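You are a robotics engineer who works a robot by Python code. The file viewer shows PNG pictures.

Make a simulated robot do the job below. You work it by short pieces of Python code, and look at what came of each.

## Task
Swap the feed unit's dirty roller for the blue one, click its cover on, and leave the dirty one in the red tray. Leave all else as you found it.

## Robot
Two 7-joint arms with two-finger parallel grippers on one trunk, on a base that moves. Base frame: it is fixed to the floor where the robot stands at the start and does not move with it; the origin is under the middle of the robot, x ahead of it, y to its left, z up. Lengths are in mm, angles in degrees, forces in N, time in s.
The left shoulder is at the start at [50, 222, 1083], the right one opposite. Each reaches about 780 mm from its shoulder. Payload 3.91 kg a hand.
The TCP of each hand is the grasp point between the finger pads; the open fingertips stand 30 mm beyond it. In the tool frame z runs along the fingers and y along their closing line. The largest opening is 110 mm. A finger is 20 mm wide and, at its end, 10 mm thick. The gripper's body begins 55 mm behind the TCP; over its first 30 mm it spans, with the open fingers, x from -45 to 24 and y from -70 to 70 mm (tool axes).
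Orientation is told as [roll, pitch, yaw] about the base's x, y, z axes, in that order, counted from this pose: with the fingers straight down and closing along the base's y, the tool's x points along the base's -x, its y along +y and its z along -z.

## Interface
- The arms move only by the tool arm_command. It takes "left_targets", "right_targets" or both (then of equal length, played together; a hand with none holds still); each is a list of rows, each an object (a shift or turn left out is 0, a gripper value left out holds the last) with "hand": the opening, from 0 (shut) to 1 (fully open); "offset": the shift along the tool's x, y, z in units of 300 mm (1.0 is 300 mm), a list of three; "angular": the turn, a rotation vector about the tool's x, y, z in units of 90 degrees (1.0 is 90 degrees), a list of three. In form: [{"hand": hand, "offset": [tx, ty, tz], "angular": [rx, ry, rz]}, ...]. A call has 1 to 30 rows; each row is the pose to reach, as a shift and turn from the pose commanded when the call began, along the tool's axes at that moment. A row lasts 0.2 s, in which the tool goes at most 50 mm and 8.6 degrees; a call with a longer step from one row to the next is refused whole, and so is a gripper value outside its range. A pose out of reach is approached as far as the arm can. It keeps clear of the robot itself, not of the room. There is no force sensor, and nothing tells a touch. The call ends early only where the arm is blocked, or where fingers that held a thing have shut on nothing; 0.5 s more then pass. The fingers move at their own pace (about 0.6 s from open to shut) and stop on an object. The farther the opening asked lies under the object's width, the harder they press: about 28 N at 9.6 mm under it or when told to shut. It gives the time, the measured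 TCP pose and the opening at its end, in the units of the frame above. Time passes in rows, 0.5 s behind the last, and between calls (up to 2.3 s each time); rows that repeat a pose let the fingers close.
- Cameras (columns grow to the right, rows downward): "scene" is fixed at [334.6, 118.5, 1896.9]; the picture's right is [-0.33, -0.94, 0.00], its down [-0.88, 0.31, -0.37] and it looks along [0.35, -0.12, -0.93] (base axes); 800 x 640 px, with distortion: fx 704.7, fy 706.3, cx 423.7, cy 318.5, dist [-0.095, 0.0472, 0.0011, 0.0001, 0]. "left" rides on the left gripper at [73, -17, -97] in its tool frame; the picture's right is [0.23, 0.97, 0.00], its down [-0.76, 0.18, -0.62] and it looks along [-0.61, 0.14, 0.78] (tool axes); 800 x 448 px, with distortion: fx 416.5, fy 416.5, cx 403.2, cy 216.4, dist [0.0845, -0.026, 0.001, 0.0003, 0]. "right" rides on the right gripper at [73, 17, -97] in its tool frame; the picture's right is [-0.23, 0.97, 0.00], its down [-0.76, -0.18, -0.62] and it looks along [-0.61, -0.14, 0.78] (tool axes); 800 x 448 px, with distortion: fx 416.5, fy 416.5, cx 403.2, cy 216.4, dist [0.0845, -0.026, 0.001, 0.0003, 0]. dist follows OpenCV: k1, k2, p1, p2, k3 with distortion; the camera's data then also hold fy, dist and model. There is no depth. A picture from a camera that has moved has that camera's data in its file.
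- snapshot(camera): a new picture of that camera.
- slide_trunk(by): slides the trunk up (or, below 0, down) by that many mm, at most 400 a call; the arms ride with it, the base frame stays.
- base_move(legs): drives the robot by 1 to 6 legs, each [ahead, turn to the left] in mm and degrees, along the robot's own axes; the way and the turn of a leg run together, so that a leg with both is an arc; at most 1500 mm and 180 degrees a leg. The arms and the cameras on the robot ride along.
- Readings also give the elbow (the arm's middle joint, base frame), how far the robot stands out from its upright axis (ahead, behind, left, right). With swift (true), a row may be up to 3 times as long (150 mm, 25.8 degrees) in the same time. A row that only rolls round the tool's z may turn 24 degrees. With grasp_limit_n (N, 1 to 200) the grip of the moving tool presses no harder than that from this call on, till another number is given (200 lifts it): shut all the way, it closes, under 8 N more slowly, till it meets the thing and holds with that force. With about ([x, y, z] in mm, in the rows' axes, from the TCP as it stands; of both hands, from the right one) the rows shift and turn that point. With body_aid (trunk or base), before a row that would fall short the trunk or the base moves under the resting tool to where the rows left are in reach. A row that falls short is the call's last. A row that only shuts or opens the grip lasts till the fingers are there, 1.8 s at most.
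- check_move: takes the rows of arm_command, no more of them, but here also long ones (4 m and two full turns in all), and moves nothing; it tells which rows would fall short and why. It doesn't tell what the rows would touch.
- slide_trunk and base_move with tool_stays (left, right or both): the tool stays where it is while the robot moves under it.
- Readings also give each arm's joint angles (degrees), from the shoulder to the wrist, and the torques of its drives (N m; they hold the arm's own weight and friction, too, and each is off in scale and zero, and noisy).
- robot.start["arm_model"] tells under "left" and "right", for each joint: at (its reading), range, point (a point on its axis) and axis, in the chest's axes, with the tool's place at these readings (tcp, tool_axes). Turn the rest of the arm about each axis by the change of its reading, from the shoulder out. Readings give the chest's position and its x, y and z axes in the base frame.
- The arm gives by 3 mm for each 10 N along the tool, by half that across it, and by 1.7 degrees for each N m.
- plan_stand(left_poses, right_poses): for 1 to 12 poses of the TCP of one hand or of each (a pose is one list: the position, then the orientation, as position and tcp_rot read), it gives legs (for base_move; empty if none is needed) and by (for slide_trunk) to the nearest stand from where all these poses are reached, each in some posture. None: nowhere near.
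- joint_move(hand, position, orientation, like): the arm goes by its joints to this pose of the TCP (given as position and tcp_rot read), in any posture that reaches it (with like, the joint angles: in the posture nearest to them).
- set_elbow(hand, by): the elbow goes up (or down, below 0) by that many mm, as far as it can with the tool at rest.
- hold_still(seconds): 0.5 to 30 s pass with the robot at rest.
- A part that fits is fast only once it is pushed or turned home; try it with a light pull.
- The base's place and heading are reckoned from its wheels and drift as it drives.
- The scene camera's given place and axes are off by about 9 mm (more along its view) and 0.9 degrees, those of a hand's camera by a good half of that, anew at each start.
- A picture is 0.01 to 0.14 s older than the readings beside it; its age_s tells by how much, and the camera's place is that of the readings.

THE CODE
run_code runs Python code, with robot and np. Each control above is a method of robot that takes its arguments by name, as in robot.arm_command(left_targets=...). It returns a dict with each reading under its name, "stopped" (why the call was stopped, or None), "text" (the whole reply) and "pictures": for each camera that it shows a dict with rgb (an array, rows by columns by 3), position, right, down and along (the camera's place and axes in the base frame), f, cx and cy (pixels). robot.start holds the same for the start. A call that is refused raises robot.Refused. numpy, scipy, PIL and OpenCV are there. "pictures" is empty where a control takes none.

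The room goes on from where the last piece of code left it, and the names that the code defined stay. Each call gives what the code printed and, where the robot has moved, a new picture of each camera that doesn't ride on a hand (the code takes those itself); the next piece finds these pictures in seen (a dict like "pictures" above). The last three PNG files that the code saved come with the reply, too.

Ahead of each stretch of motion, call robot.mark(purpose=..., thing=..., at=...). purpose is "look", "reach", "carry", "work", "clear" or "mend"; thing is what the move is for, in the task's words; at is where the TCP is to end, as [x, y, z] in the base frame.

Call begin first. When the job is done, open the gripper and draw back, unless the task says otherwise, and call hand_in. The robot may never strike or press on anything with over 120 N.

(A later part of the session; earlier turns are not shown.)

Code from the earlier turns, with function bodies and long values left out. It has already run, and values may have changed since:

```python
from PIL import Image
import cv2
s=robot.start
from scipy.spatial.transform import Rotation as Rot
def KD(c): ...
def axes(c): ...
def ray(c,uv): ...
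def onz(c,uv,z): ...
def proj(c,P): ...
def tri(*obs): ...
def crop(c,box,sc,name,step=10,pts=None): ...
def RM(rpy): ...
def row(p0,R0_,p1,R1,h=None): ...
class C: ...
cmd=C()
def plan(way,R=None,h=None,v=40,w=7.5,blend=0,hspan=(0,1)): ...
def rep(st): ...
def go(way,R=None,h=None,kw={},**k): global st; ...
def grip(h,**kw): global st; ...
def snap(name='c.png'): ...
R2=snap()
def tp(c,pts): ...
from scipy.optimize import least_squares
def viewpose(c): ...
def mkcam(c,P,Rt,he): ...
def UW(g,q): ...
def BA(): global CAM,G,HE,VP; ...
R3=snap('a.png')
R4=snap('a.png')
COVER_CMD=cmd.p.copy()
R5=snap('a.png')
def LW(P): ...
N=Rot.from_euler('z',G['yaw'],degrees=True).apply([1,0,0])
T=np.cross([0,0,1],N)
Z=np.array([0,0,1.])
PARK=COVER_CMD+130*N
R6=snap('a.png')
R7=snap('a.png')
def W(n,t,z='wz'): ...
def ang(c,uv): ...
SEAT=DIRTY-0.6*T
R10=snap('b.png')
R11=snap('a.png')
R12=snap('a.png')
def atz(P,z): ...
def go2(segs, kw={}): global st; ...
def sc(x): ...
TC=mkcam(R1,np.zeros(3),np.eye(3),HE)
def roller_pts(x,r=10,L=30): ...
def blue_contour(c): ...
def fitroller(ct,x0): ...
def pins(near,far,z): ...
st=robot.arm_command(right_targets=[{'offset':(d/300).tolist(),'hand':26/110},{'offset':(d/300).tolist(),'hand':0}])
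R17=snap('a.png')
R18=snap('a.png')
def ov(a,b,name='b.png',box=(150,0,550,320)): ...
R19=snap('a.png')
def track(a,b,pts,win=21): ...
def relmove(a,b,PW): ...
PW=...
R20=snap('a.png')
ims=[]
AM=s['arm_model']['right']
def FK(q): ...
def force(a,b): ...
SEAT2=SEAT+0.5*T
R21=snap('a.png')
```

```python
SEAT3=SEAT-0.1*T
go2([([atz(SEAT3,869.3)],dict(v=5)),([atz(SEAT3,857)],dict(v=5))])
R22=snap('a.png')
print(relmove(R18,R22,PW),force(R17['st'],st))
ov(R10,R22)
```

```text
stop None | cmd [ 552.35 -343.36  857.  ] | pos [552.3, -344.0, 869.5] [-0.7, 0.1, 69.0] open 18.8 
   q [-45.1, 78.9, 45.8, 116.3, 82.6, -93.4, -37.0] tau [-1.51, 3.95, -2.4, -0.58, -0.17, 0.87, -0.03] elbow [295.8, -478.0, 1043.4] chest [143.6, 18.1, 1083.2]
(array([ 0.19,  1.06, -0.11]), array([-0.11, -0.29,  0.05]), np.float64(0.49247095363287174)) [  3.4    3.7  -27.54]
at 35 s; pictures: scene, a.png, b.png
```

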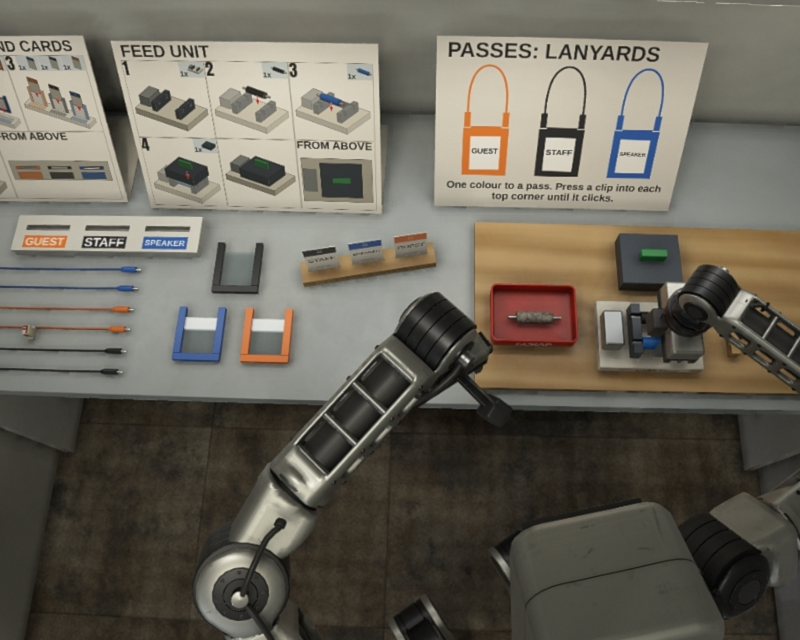

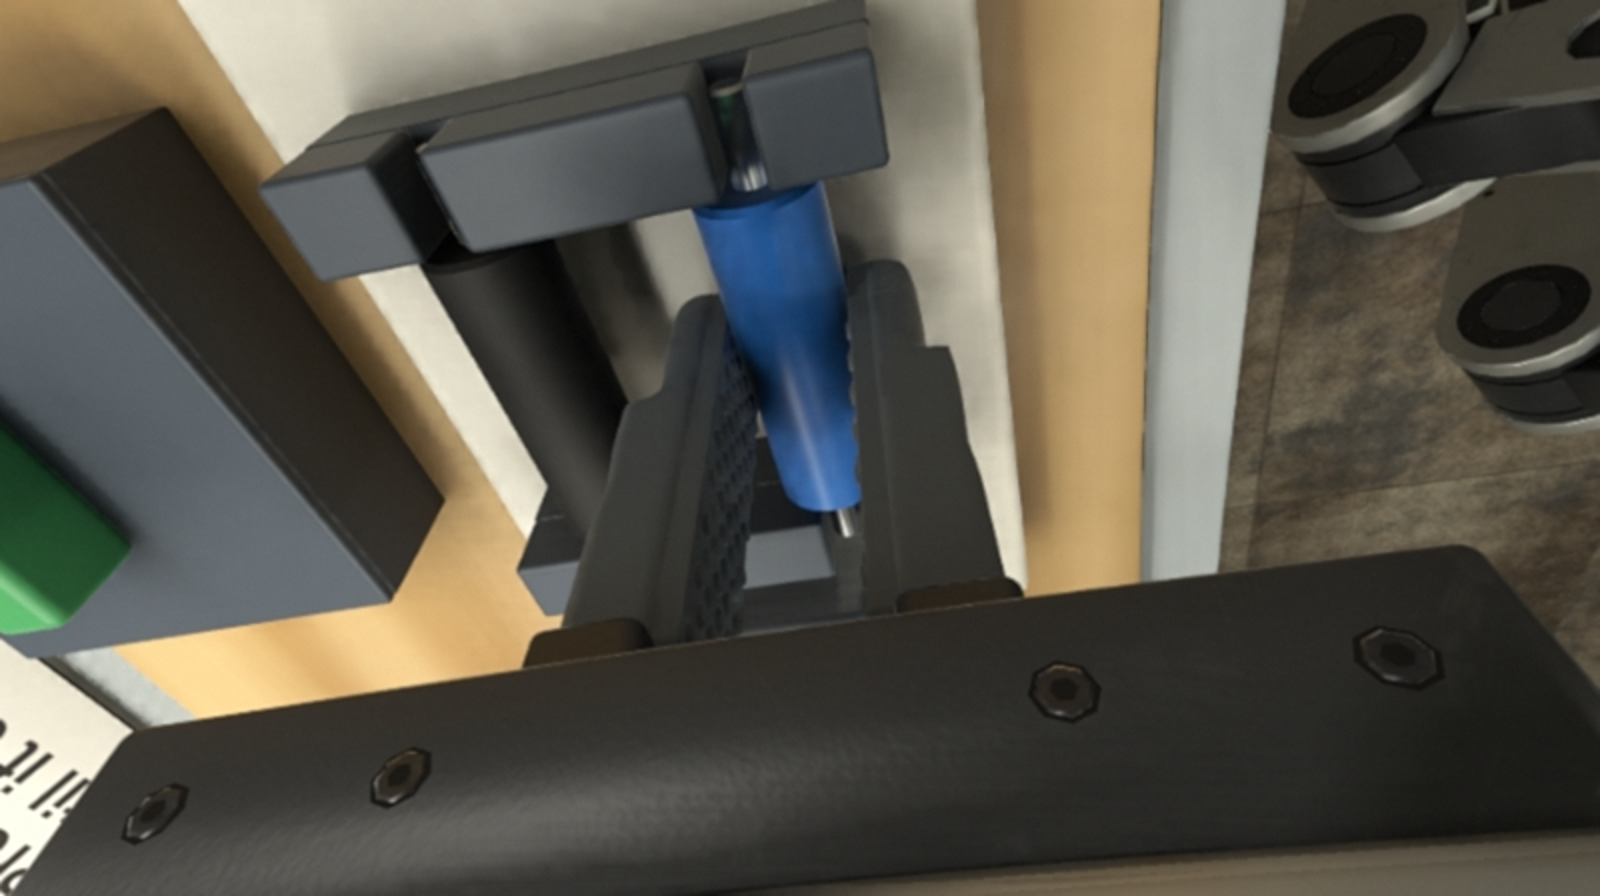

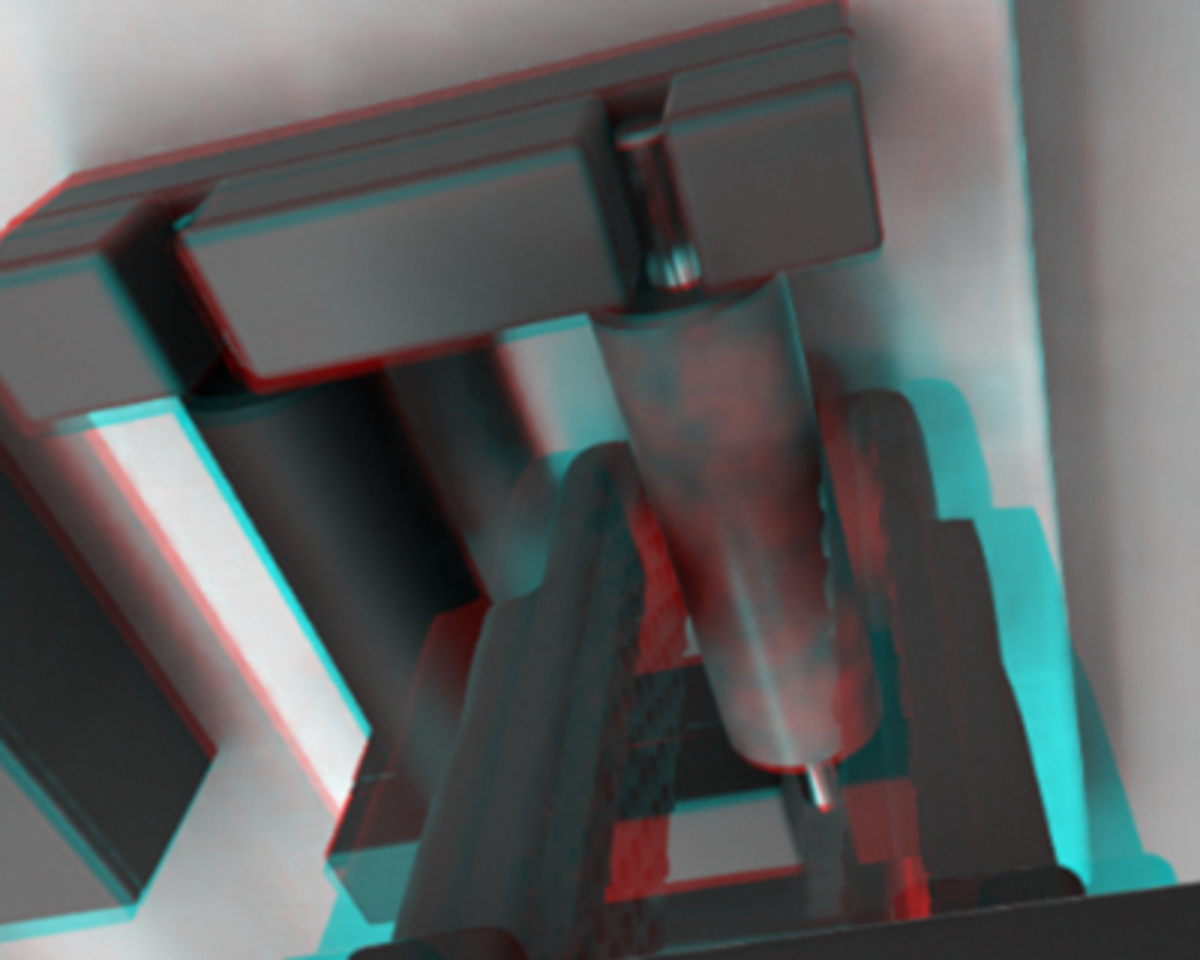

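```python
robot.mark(purpose='clear',thing="blue roller",at=atz(SEAT3,912).tolist())
go([atz(SEAT3,868.3)],v=5)
grip(30)
R23=snap('a.png')
ov(R10,R23)
robot.mark(purpose='reach',thing="feed unit's cover",at=(PARK-21*Z).tolist())
go([atz(SEAT3,920),atz(PARK,920),atz(PARK,900)],blend=20,v=30,h=33,hspan=(.3,.8))
R24=snap('c.png')
```

```text
stop None | cmd [ 552.35 -343.36  868.3 ] | pos [552.5, -344.1, 869.6] [-0.2, 0.1, 69.1] open 18.7 
   q [-44.7, 78.8, 46.0, 116.4, 83.0, -94.1, -37.0] tau [3.4, 6.05, 3.92, -0.14, -0.33, -0.38, -0.05] elbow [299.5, -476.7, 1040.1] chest [144.3, 17.3, 1082.3]
stop None | cmd [ 552.35 -343.36  868.3 ] | pos [550.8, -344.9, 868.9] [-0.2, 0.1, 69.0] open 29.4 
   q [-44.8, 78.5, 45.8, 116.4, 82.7, -93.9, -37.2] tau [3.72, 7.02, 4.93, 0.67, -0.05, 0.03, -0.02] elbow [293.7, -479.8, 1040.5] chest [144.4, 16.9, 1082.5]
stop None | cmd [ 694.82 -396.33  900.  ] | pos [692.6, -397.2, 901.0] [-0.1, 0.0, 69.1] open 32.8 
   q [-52.6, 110.4, 38.6, 73.5, 106.4, -78.7, -58.5] tau [9.68, 6.36, 4.68, -1.76, -0.09, 0.06, 0.04] elbow [412.2, -430.9, 1142.4] chest [144.4, 17.1, 1082.4]
at 38 s; pictures: scene, a.png, b.png, c.png
```

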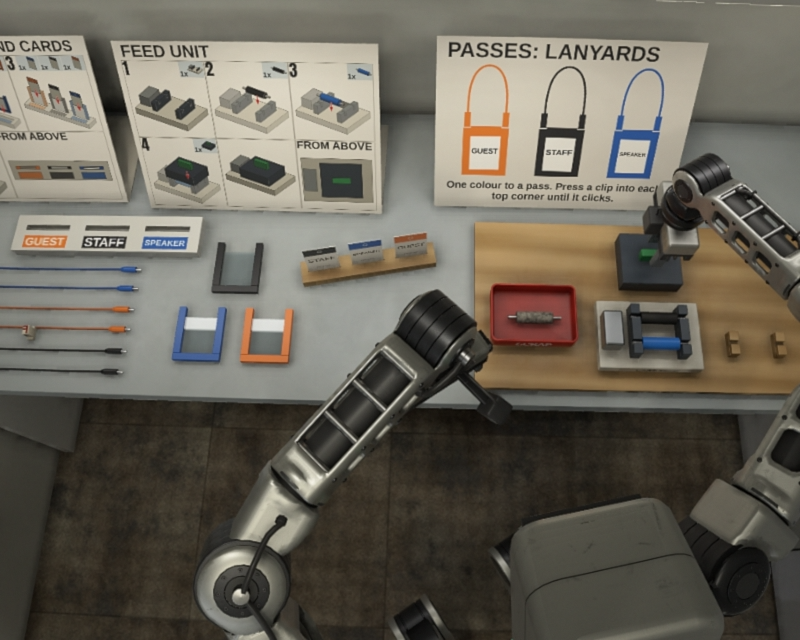

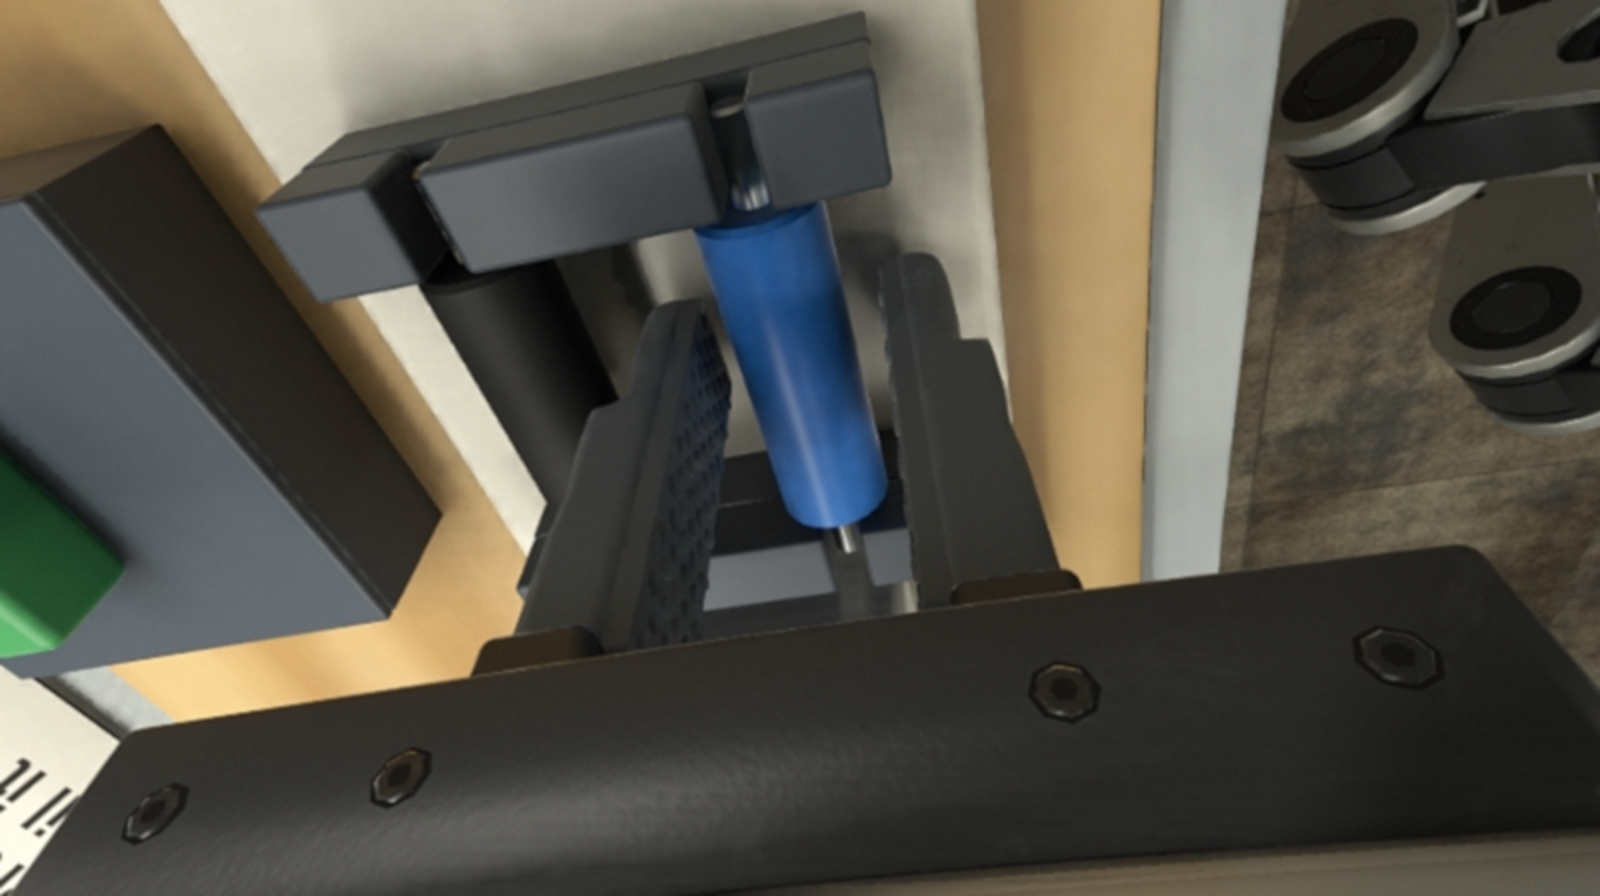

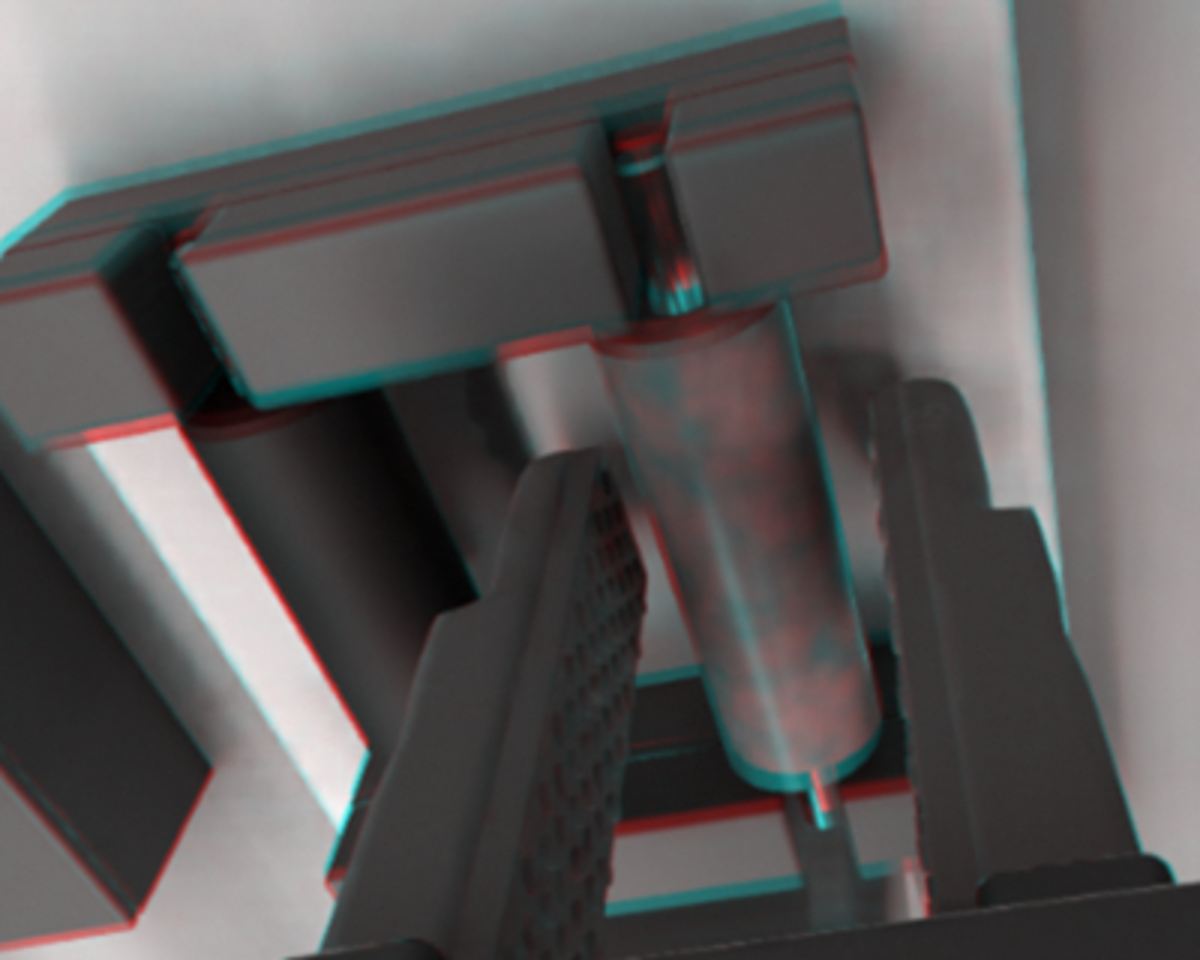

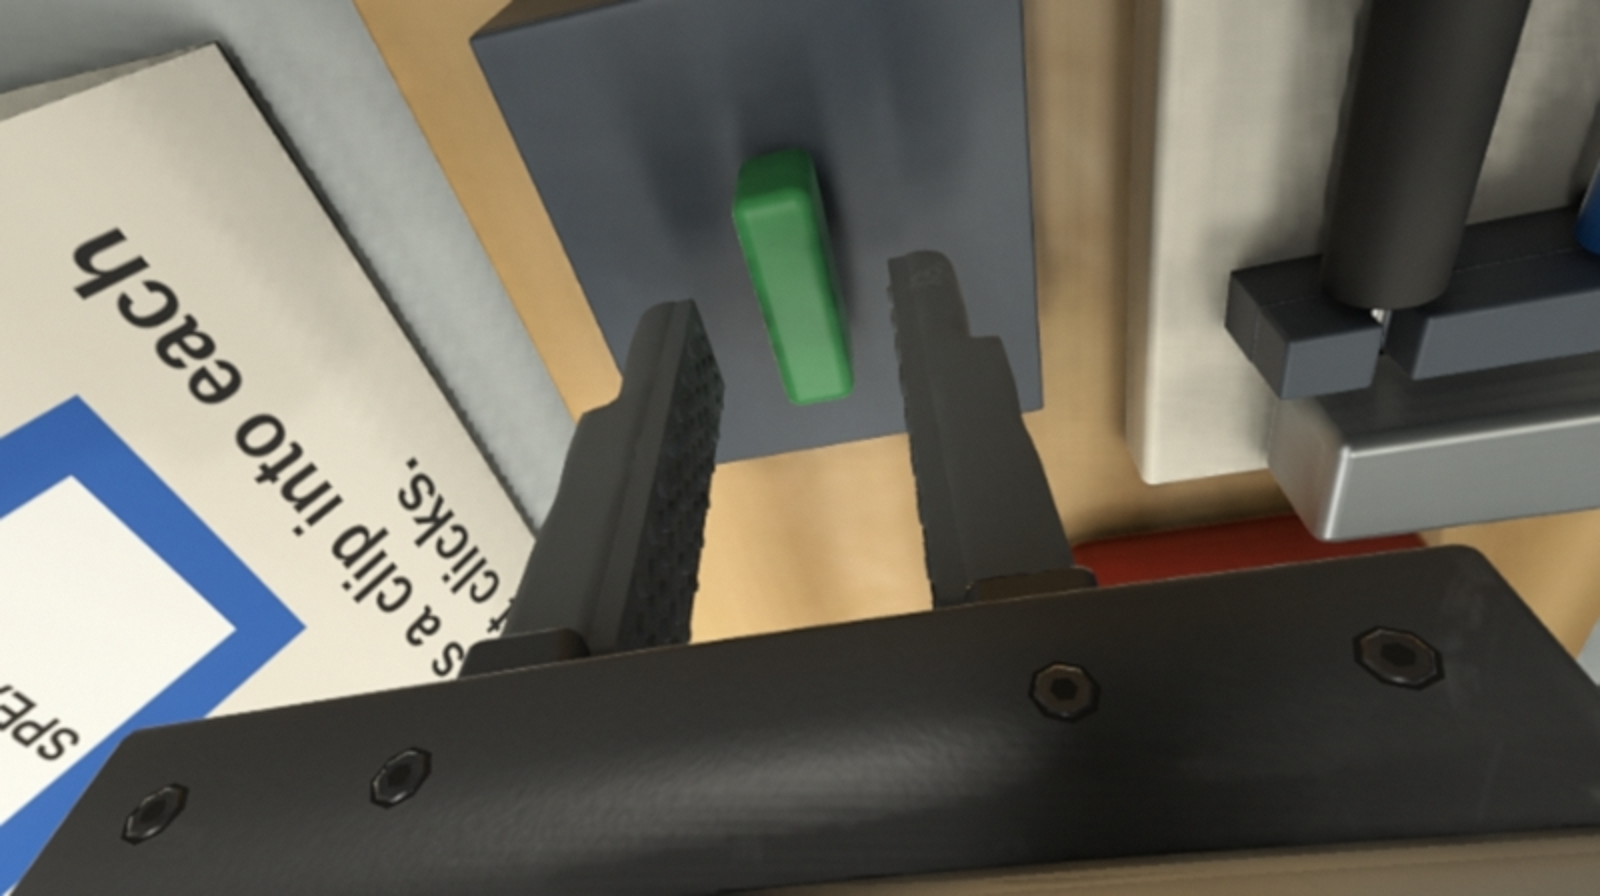

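```python
def covpos(u1,u2):
    f=lambda x:(proj(TC,np.array([[49.84,-45.29,0],[-49.84,45.29,0]])@Rot.from_euler('z',x[3],degrees=True).as_matrix().T+x[:3])-[u1,u2]).ravel()
    return least_squares(f,[0,0,33,0]).x
a=covpos((209.5,40.5),(534.7,238));b=covpos((235.2,19.7),(520.7,204));print(a,b)
d=b[:3]-a[:3];tgt=cmd.p+cmd.R@np.array([d[0],d[1],0]);tgt=(tgt+atz(PARK,tgt[2])+[0.6,0.4,0])/2;print(tgt,PARK)
go([atz(tgt,875.7)],v=12,h=26)
grip(0)
R25=snap('a.png');ov(R7,R25,box=(190,0,800,290))
```

```text
[ 1.16  0.02 32.5  -0.25] [ 0.71 -0.29 56.61 -0.05]
[ 695.35 -395.97  900.  ] [ 694.82 -396.33  897.18]
stop None | cmd [ 695.35 -395.97  875.7 ] | pos [692.4, -396.0, 876.6] [-0.1, 0.0, 69.1] open 25.6 
   q [-53.3, 111.9, 33.6, 73.5, 109.1, -73.5, -59.0] tau [9.64, 6.46, 4.91, -1.67, -0.08, -0.06, -0.04] elbow [416.0, -424.7, 1142.7] chest [144.4, 16.9, 1081.9]
stop None | cmd [ 695.35 -395.97  875.7 ] | pos [692.5, -396.0, 876.7] [-0.1, 0.0, 69.1] open 12.9 
   q [-53.4, 111.9, 33.7, 73.5, 109.1, -73.5, -59.1] tau [8.9, 7.47, 4.42, -1.94, -0.01, -0.06, 0.02] elbow [416.0, -424.7, 1142.7] chest [144.5, 16.9, 1081.9]
at 40 s; pictures: scene, a.png, b.png
```

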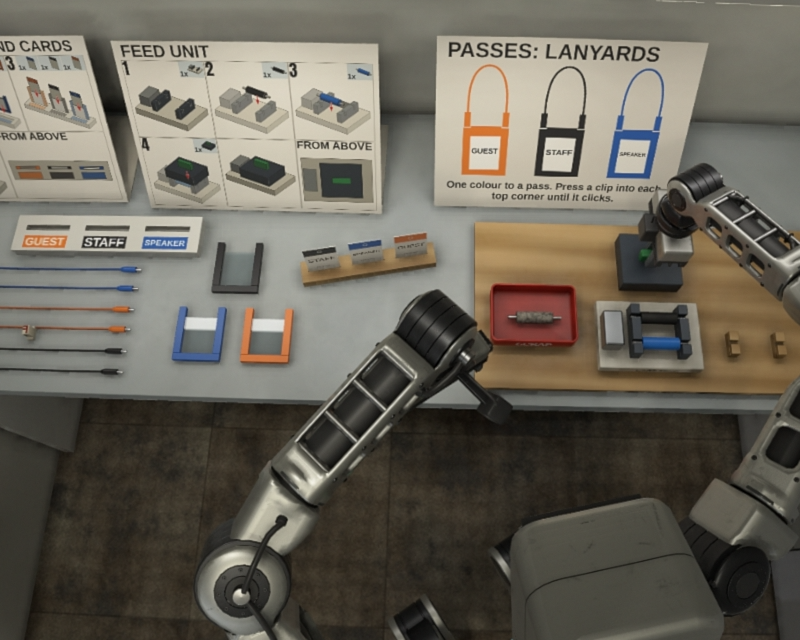

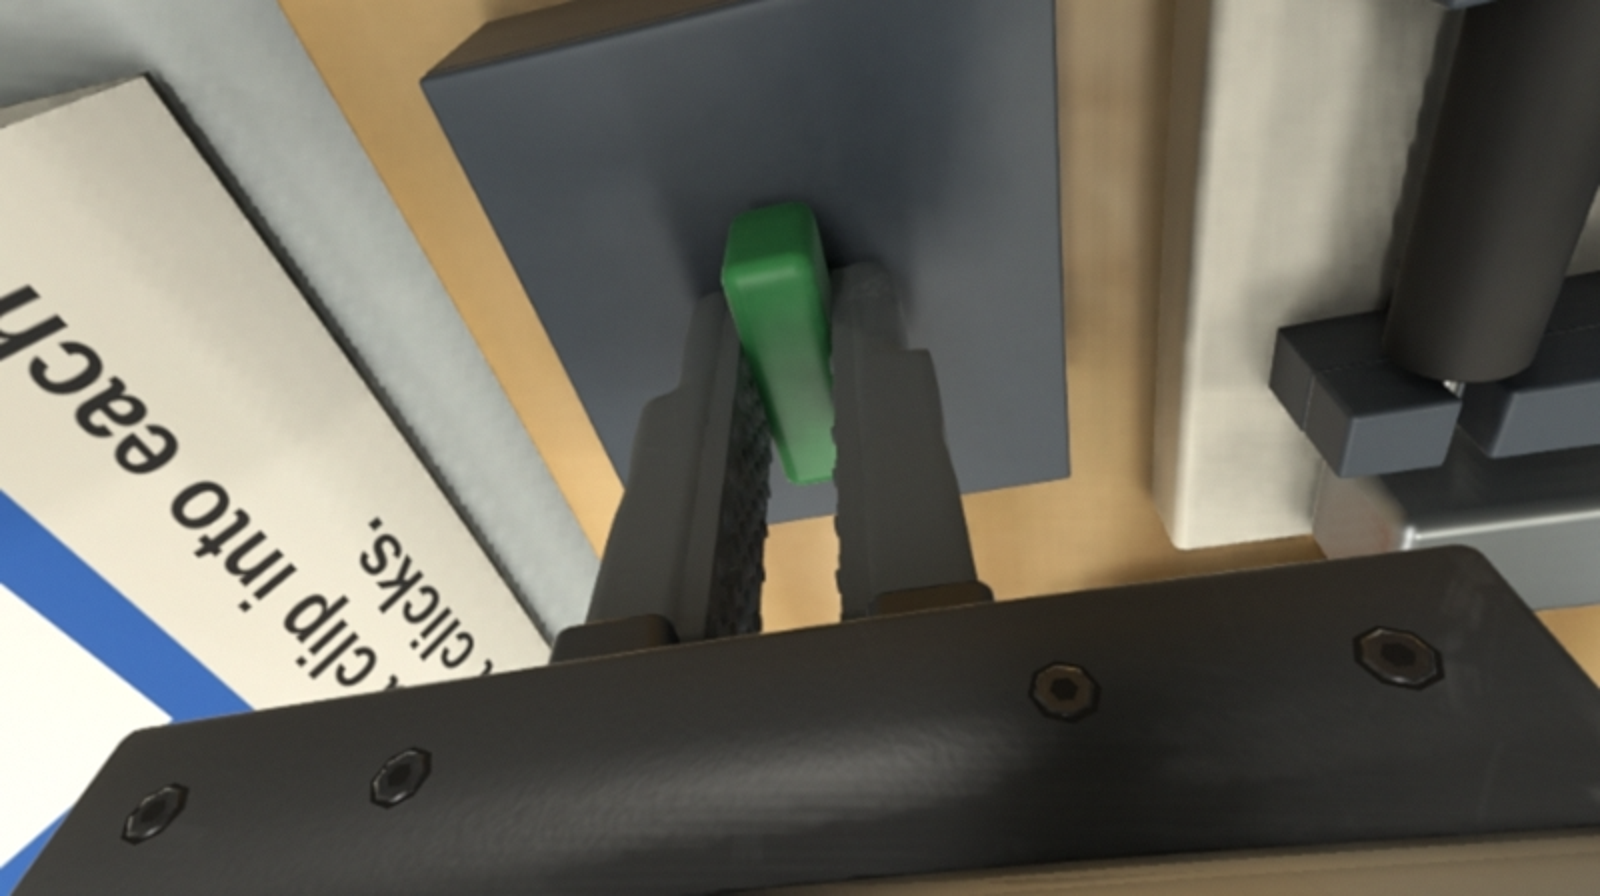

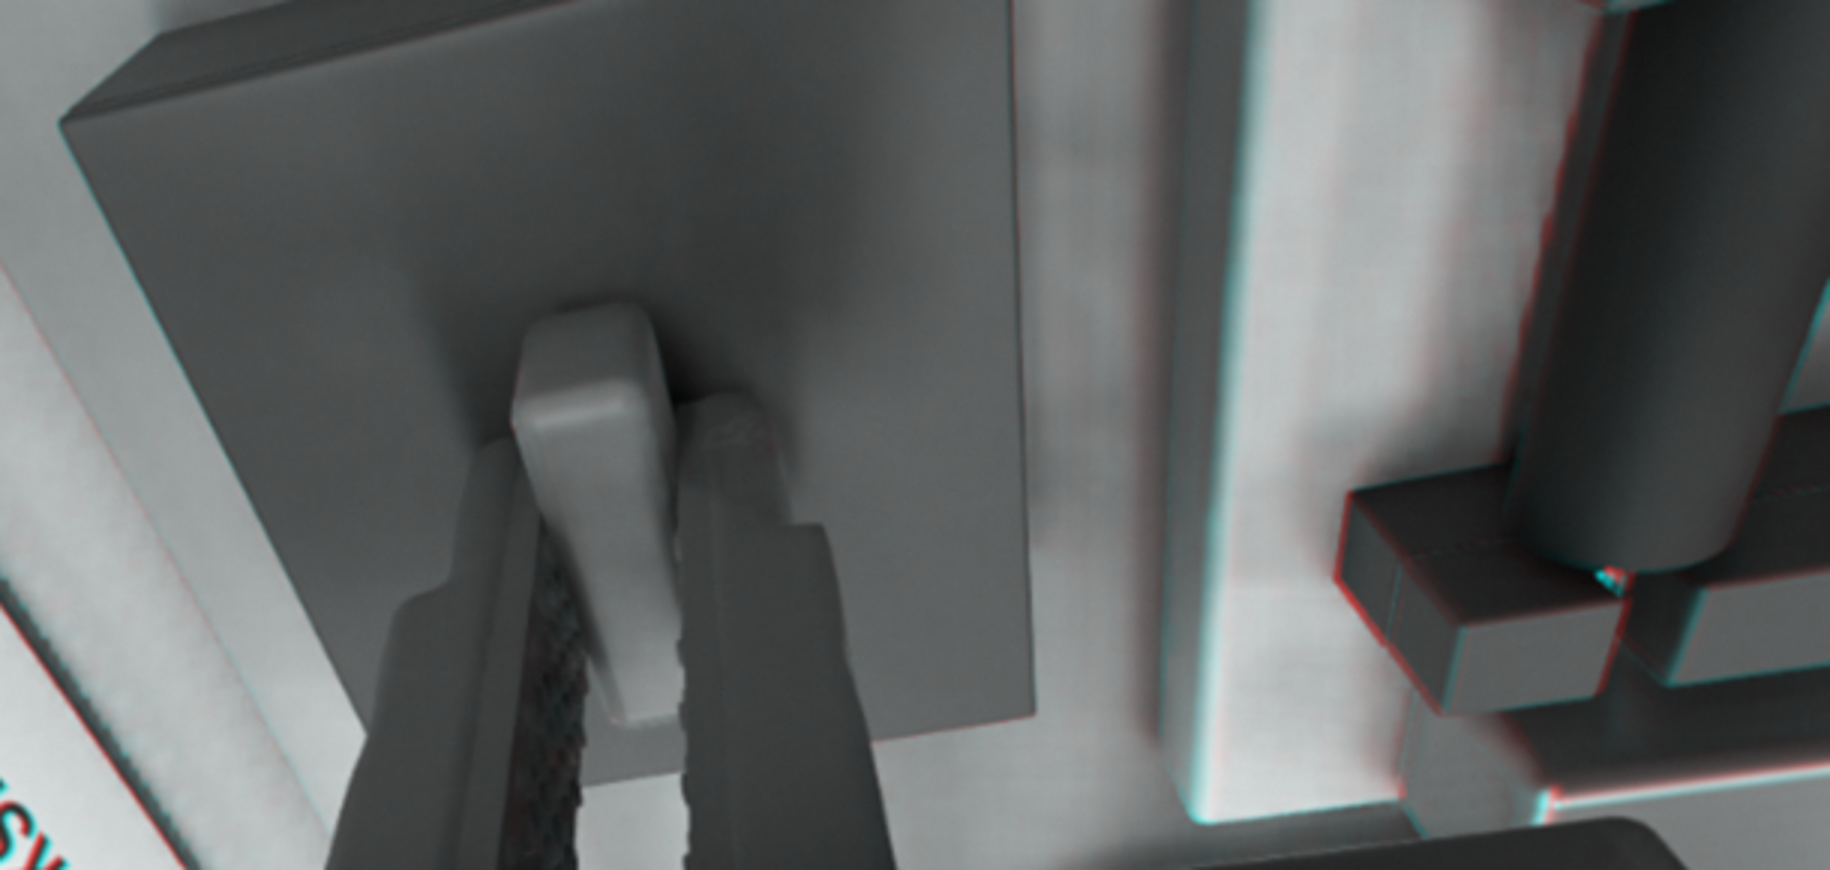

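```python
robot.mark(purpose='carry',thing="feed unit's cover",at=(COVER_CMD+33*Z).tolist())
CC=COVER_CMD+0.3*N
go2([([atz(cmd.p,955),atz(CC,955),atz(CC,938)],dict(blend=20,v=26)),([atz(CC,930)],dict(v=4))])
R26=snap('a.png');ov(R5,R26,box=(0,0,640,340))
```

```text
stop None | cmd [ 573.46 -350.57  930.  ] | pos [572.6, -350.8, 931.0] [-0.1, 0.1, 69.1] open 12.9 
   q [-20.3, 81.3, 33.8, 110.7, 86.8, -105.2, -38.9] tau [5.04, 9.94, 5.1, 0.84, -0.04, 0.01, 0.06] elbow [321.5, -470.3, 1042.3] chest [144.5, 16.9, 1081.9]
at 43 s; pictures: scene, a.png, b.png
```

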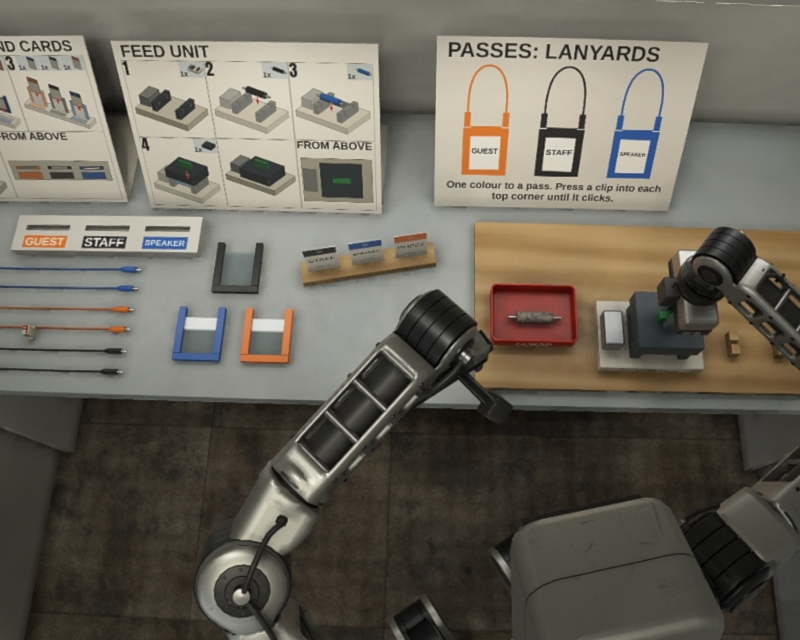

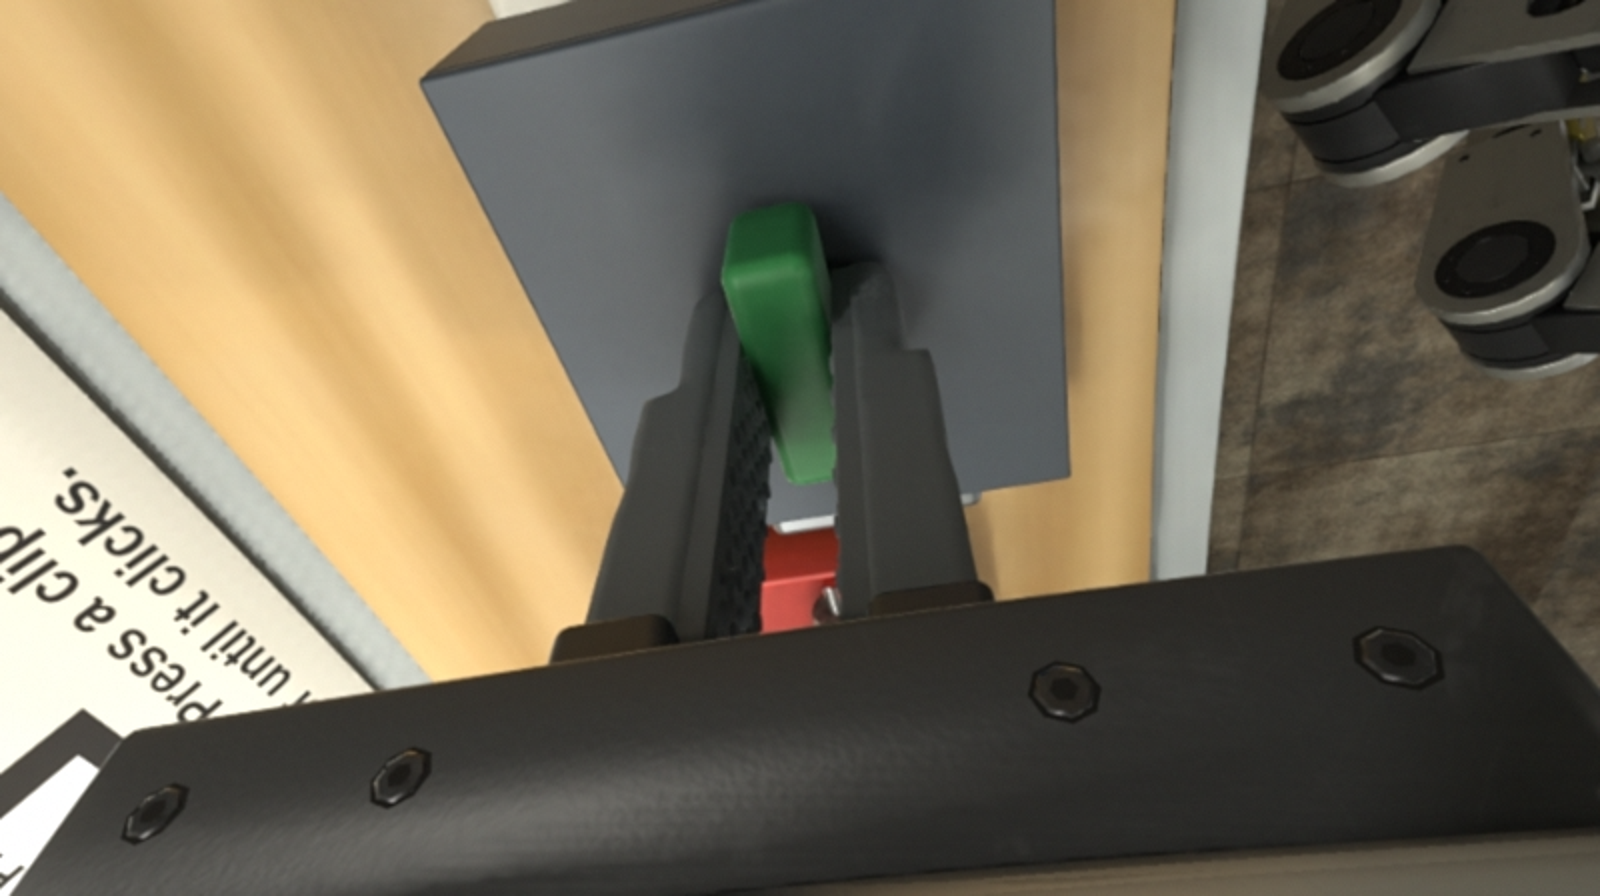

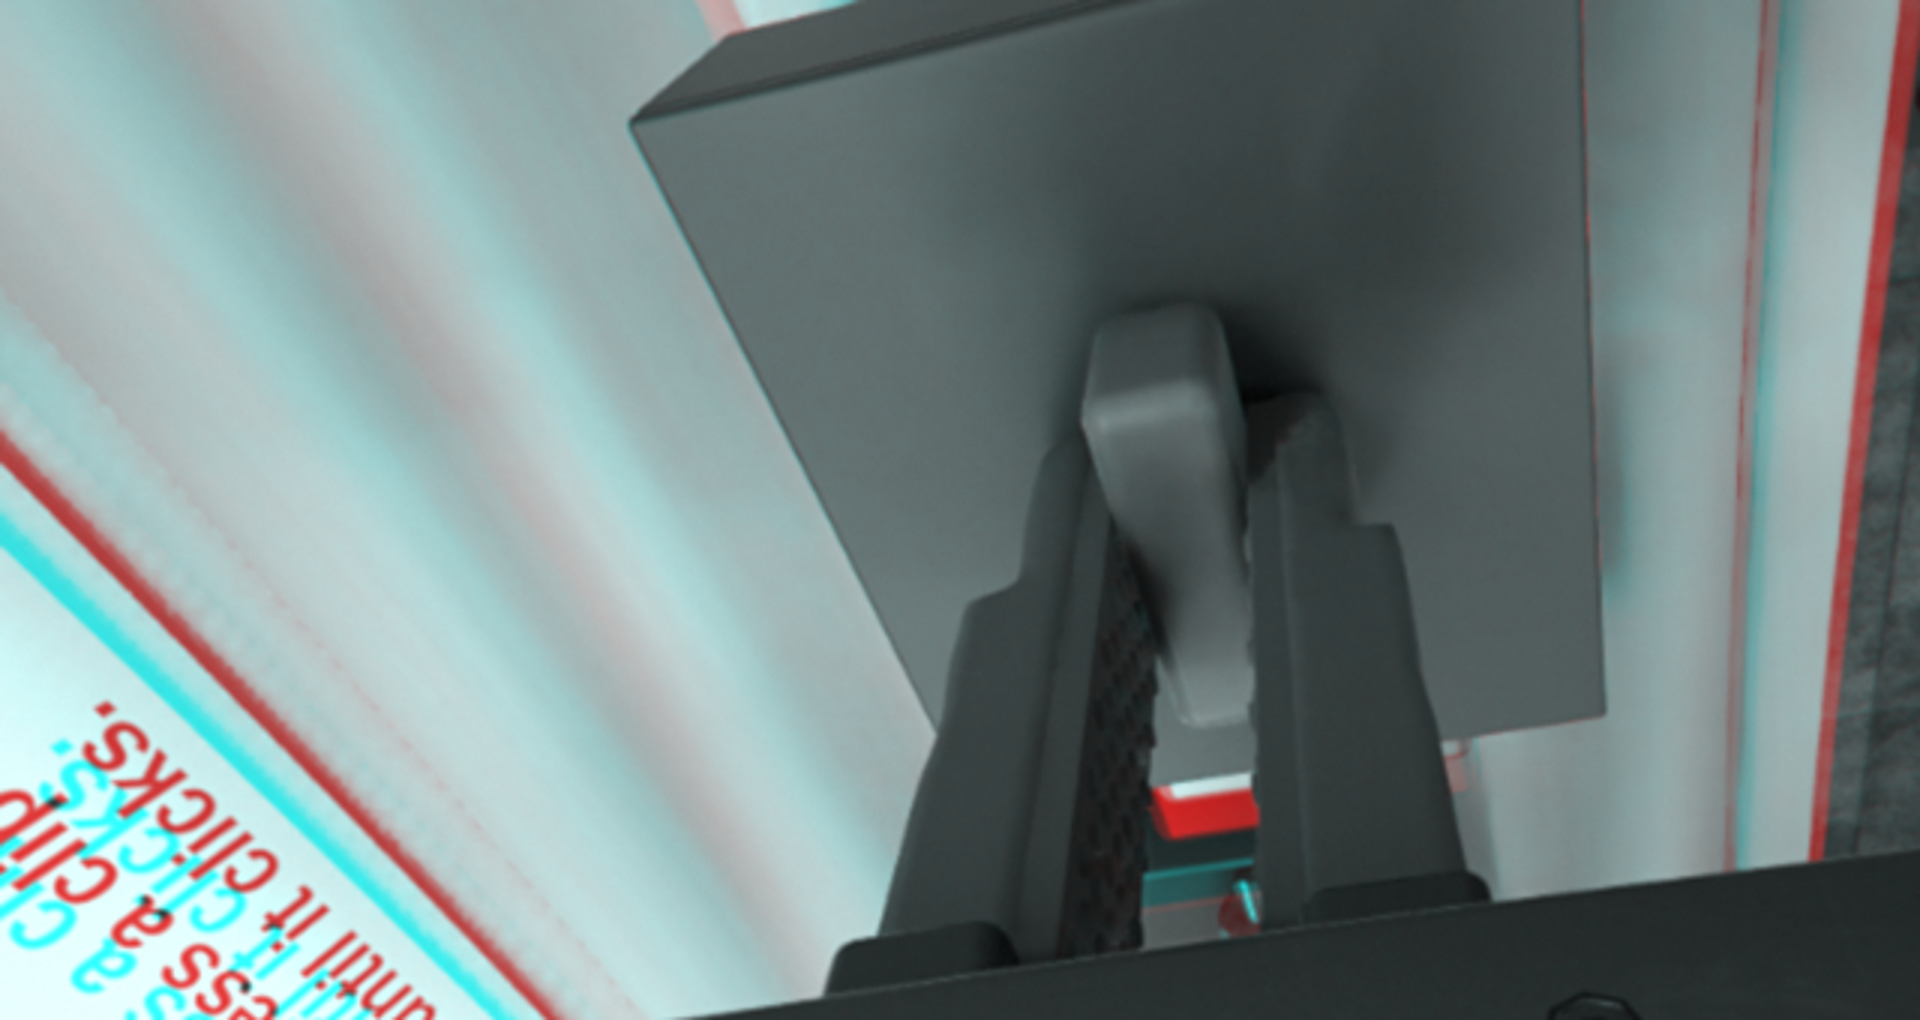

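```python
def vc(c):return mkcam(c,*viewpose(c),HE)
sift=cv2.SIFT_create(contrastThreshold=0.01)
def feats(c):
    g=cv2.resize(cv2.cvtColor(c['rgb'],cv2.COLOR_RGB2GRAY),None,fx=2,fy=2,interpolation=cv2.INTER_CUBIC)
    k,d=sift.detectAndCompute(g,None);return (np.array([q.pt for q in k])+.5)/2-.5,d
def match(a,b):
    (pa,da),(pb,db)=feats(a),feats(b)
    m=[x for x,y in cv2.BFMatcher().knnMatch(da,db,k=2) if x.distance<.7*y.distance]
    return pa[[x.queryIdx for x in m]],pb[[x.trainIdx for x in m]]
# sign plane
a,b=match(R2,R24);X=[]
for u,v in zip(a,b):
    if u[0]<200 and u[1]<365-u[0]*.13 and np.linalg.norm(u-v)>20:
        P,e=tri((vc(R2),u),(vc(R24),v))
        if e[0]<1:X.append(P)
X=np.array(X);XL=LW(X);pf=least_squares(lambda k:XL[:,0]-k[0]-k[1]*(XL[:,2]-800),[240,1],loss='cauchy');print(len(X),pf.x,np.median(abs(pf.fun)))
def onsign(c,uv):
    o,d=ray(c,uv);ol=LW(o);dl=LW(o+d)-ol;k=pf.x
    return o+d*(k[0]+k[1]*(ol[2]-800)-ol[0])/(dl[0]-k[1]*dl[2])
def edgepts(c):
    g=cv2.GaussianBlur(cv2.cvtColor(c['rgb'],cv2.COLOR_RGB2GRAY).astype(float),(3,3),0);out=[]
    for v in range(110,280,15):
        d=-np.gradient(g[v,580:670]);i=d.argmax();w=d[i-2:i+3];out.append((580+(w*np.arange(i-2,i+3)).sum()/w.sum(),v))
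    return out
def rel2(A,B):
    a,b=match(A,B);ca=vc(A);PW_=[];UV=[];nf=0
    for u,v in zip(a,b):
        if u[0]<170 and u[1]>235+u[0]*.75-(viewpose(A)[0][2]-897)*2.2 and u[1]<360-u[0]*.13 and u[0]>8:PW_.append(onsign(ca,u));UV.append(v)
        elif 655<u[0]<790 and 110<u[1]<265 and (u[0]<700 or u[1]>210):PW_.append(onz(ca,u,0));UV.append(v);nf+=1
    E=np.array([onz(ca,u,800) for u in edgepts(A)]);e0=E.mean(0);ed=np.linalg.svd(E-e0)[2][0];eb=edgepts(B)
    P,Rt=viewpose(A)
    def f(x):
        c=mkcam(A,P+x[:3],Rot.from_rotvec(np.radians(x[3:])).as_matrix()@Rt,HE);nn=np.cross(e0-c['position'],ed);nn/=np.linalg.norm(nn)
        return np.r_[(proj(c,PW_)-UV).ravel()/.3,[416*nn@ray(c,u)[1]/.3 for u in eb]]
    o=least_squares(f,np.r_[viewpose(B)[0]-P,0,0,0],loss='cauchy');x=o.x
    dl=x[:3]+np.cross(np.radians(x[3:]),[0,0,-66])
    print(len(UV),nf,'tcp n,t,z',np.array([x[:3]@N,x[:3]@T,x[2]]),'rim',np.array([dl@N,dl@T]),'rot',x[3:],'sd',np.sqrt(np.diag(np.linalg.inv(o.jac.T@o.jac))),np.median(abs(o.fun)))
rel2(R4,R26);rel2(R5,R26);rel2(R4,R5)
print([LW(viewpose(c)[0]) for c in (R3,R4,R5,R26)])
```

```text
33 [240.52   0.63] 0.280278396752605
186 143 tcp n,t,z [ 0.64 -0.96 33.01] rim [ 0.91 -0.99] rot [-0.11 -0.21  0.16] sd [0.16 0.15 0.13 0.02 0.03 0.02] 0.4108018806296817
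275 145 tcp n,t,z [ 0.1  -0.11 10.58] rim [ 0.46 -0.45] rot [-0.39 -0.19  0.13] sd [0.12 0.12 0.11 0.01 0.03 0.02] 0.31541483297544914
176 132 tcp n,t,z [ 0.53 -0.8  22.47] rim [ 0.43 -0.49] rot [ 0.28 -0.01  0.02] sd [0.16 0.15 0.12 0.02 0.03 0.02] 0.3721399361187139
[array([ -1.  ,   0.62, 896.35]), array([ -0.96,   0.86, 896.39]), array([  0.07,   0.42, 918.94]), array([  0.02,   0.88, 930.2 ])]
at 43 s; pictures: none, as the robot has not moved
```

```python
CC=CC-0.7*N+0.7*T
robot.mark(purpose='carry',thing="feed unit's cover",at=atz(CC,897).tolist())
go2([([atz(CC,928)],dict(v=4)),([atz(CC,918.5)],dict(v=4))])
R27=snap('a.png');rel2(R4,R27);print(force(R26['st'],st))
```

```text
stop None | cmd [ 573.05 -349.67  918.5 ] | pos [572.1, -350.6, 918.6] [-0.1, 0.1, 69.1] open 12.9 
   q [-24.3, 81.4, 35.3, 111.0, 86.3, -102.7, -38.9] tau [5.64, 9.26, 5.38, 0.64, -0.08, -0.02, 0.01] elbow [320.1, -473.6, 1043.2] chest [144.5, 16.9, 1082.3]
191 153 tcp n,t,z [ 0.46 -0.21 21.56] rim [ 0.66 -0.27] rot [-0.11 -0.15  0.15] sd [0.15 0.14 0.12 0.02 0.03 0.02] 0.4012473415684307
[0.71 0.3  0.03]
at 44 s; pictures: scene, a.png
```

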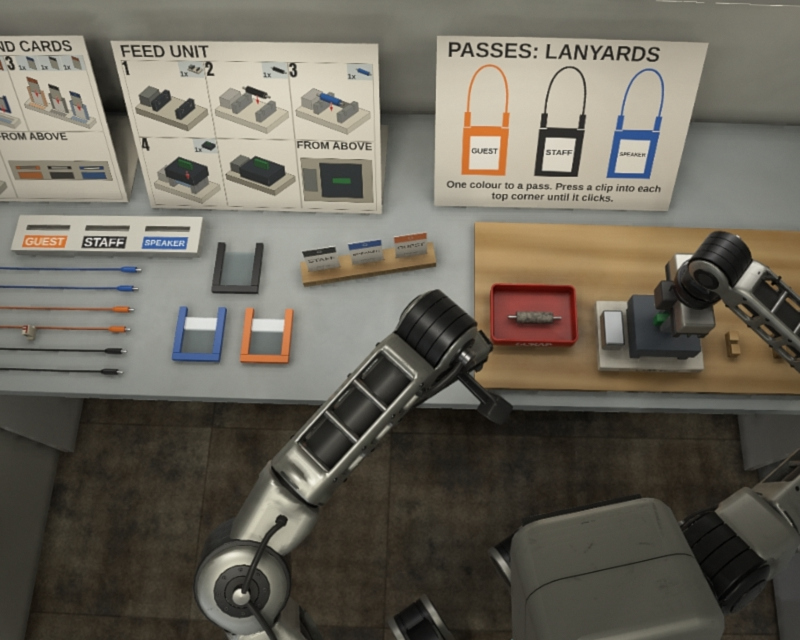

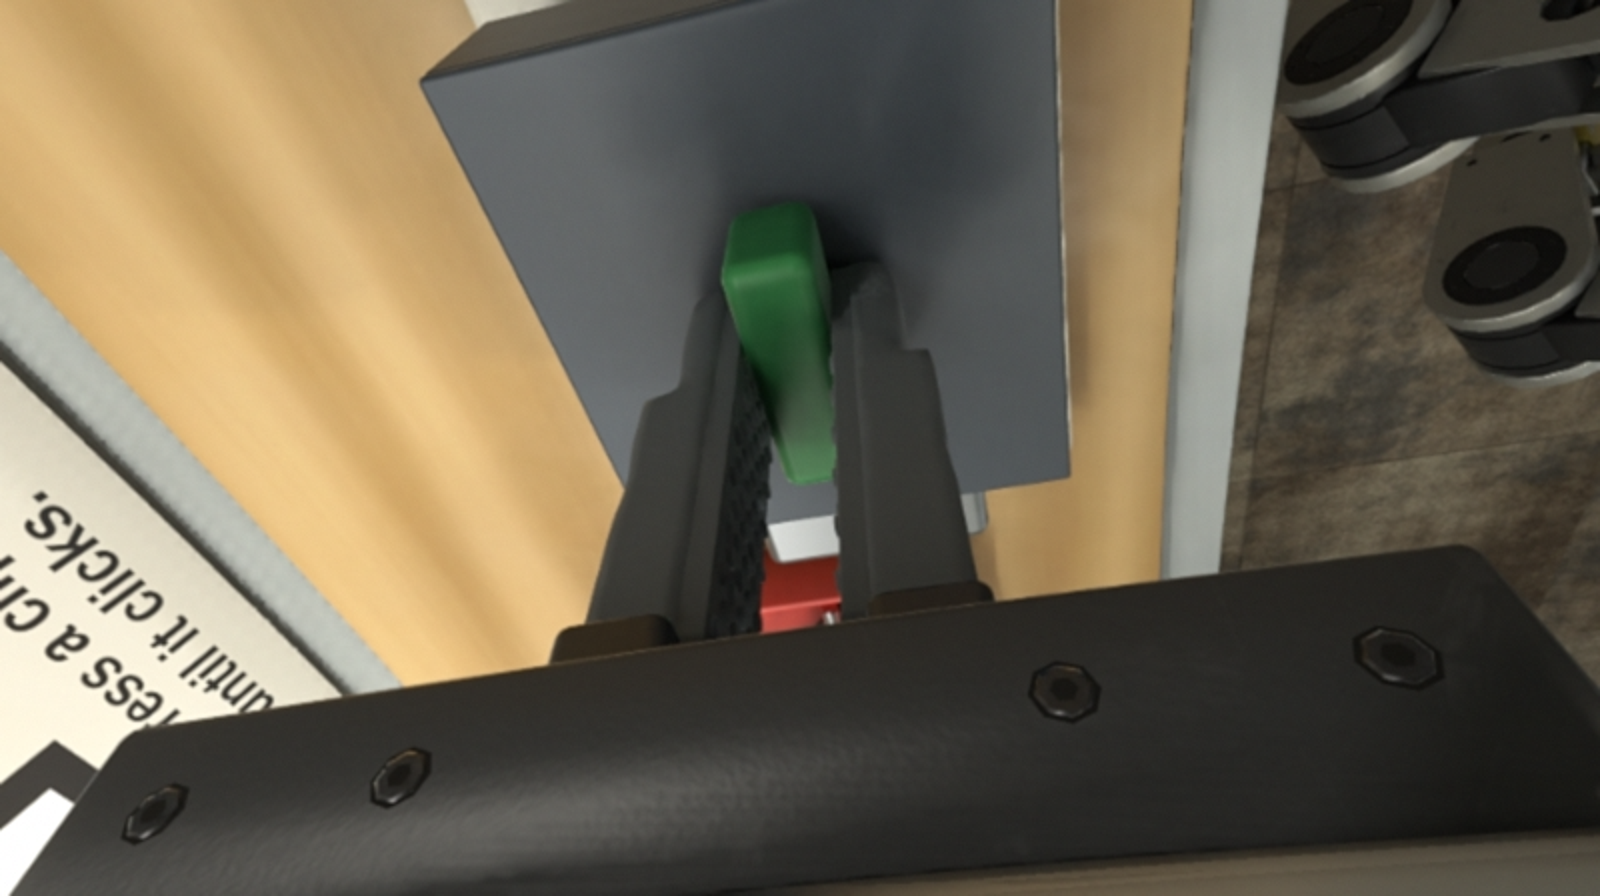

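```python
CC=CC-0.3*N
robot.mark(purpose='work',thing="feed unit's cover",at=atz(CC,897).tolist())
go([atz(CC,896.3)],v=5)
R28=snap('a.png');rel2(R4,R28);print(force(R26['st'],st));ov(R4,R28,box=(0,0,640,340))
```

```text
stop None | cmd [ 572.77 -349.56  896.3 ] | pos [571.9, -350.8, 898.1] [-0.1, 0.0, 69.1] open 12.9 
   q [-25.3, 80.1, 33.1, 111.3, 84.2, -100.0, -39.1] tau [4.03, 8.63, 4.23, 0.95, -0.07, 0.07, 0.0] elbow [316.5, -473.7, 1037.6] chest [144.4, 17.0, 1082.3]
219 169 tcp n,t,z [-0.13  0.1   1.22] rim [0.09 0.07] rot [-0.09 -0.17  0.12] sd [0.14 0.12 0.1  0.01 0.03 0.02] 0.3463311764306809
[-0.01  0.84 -4.1 ]
at 45 s; pictures: scene, a.png, b.png
```

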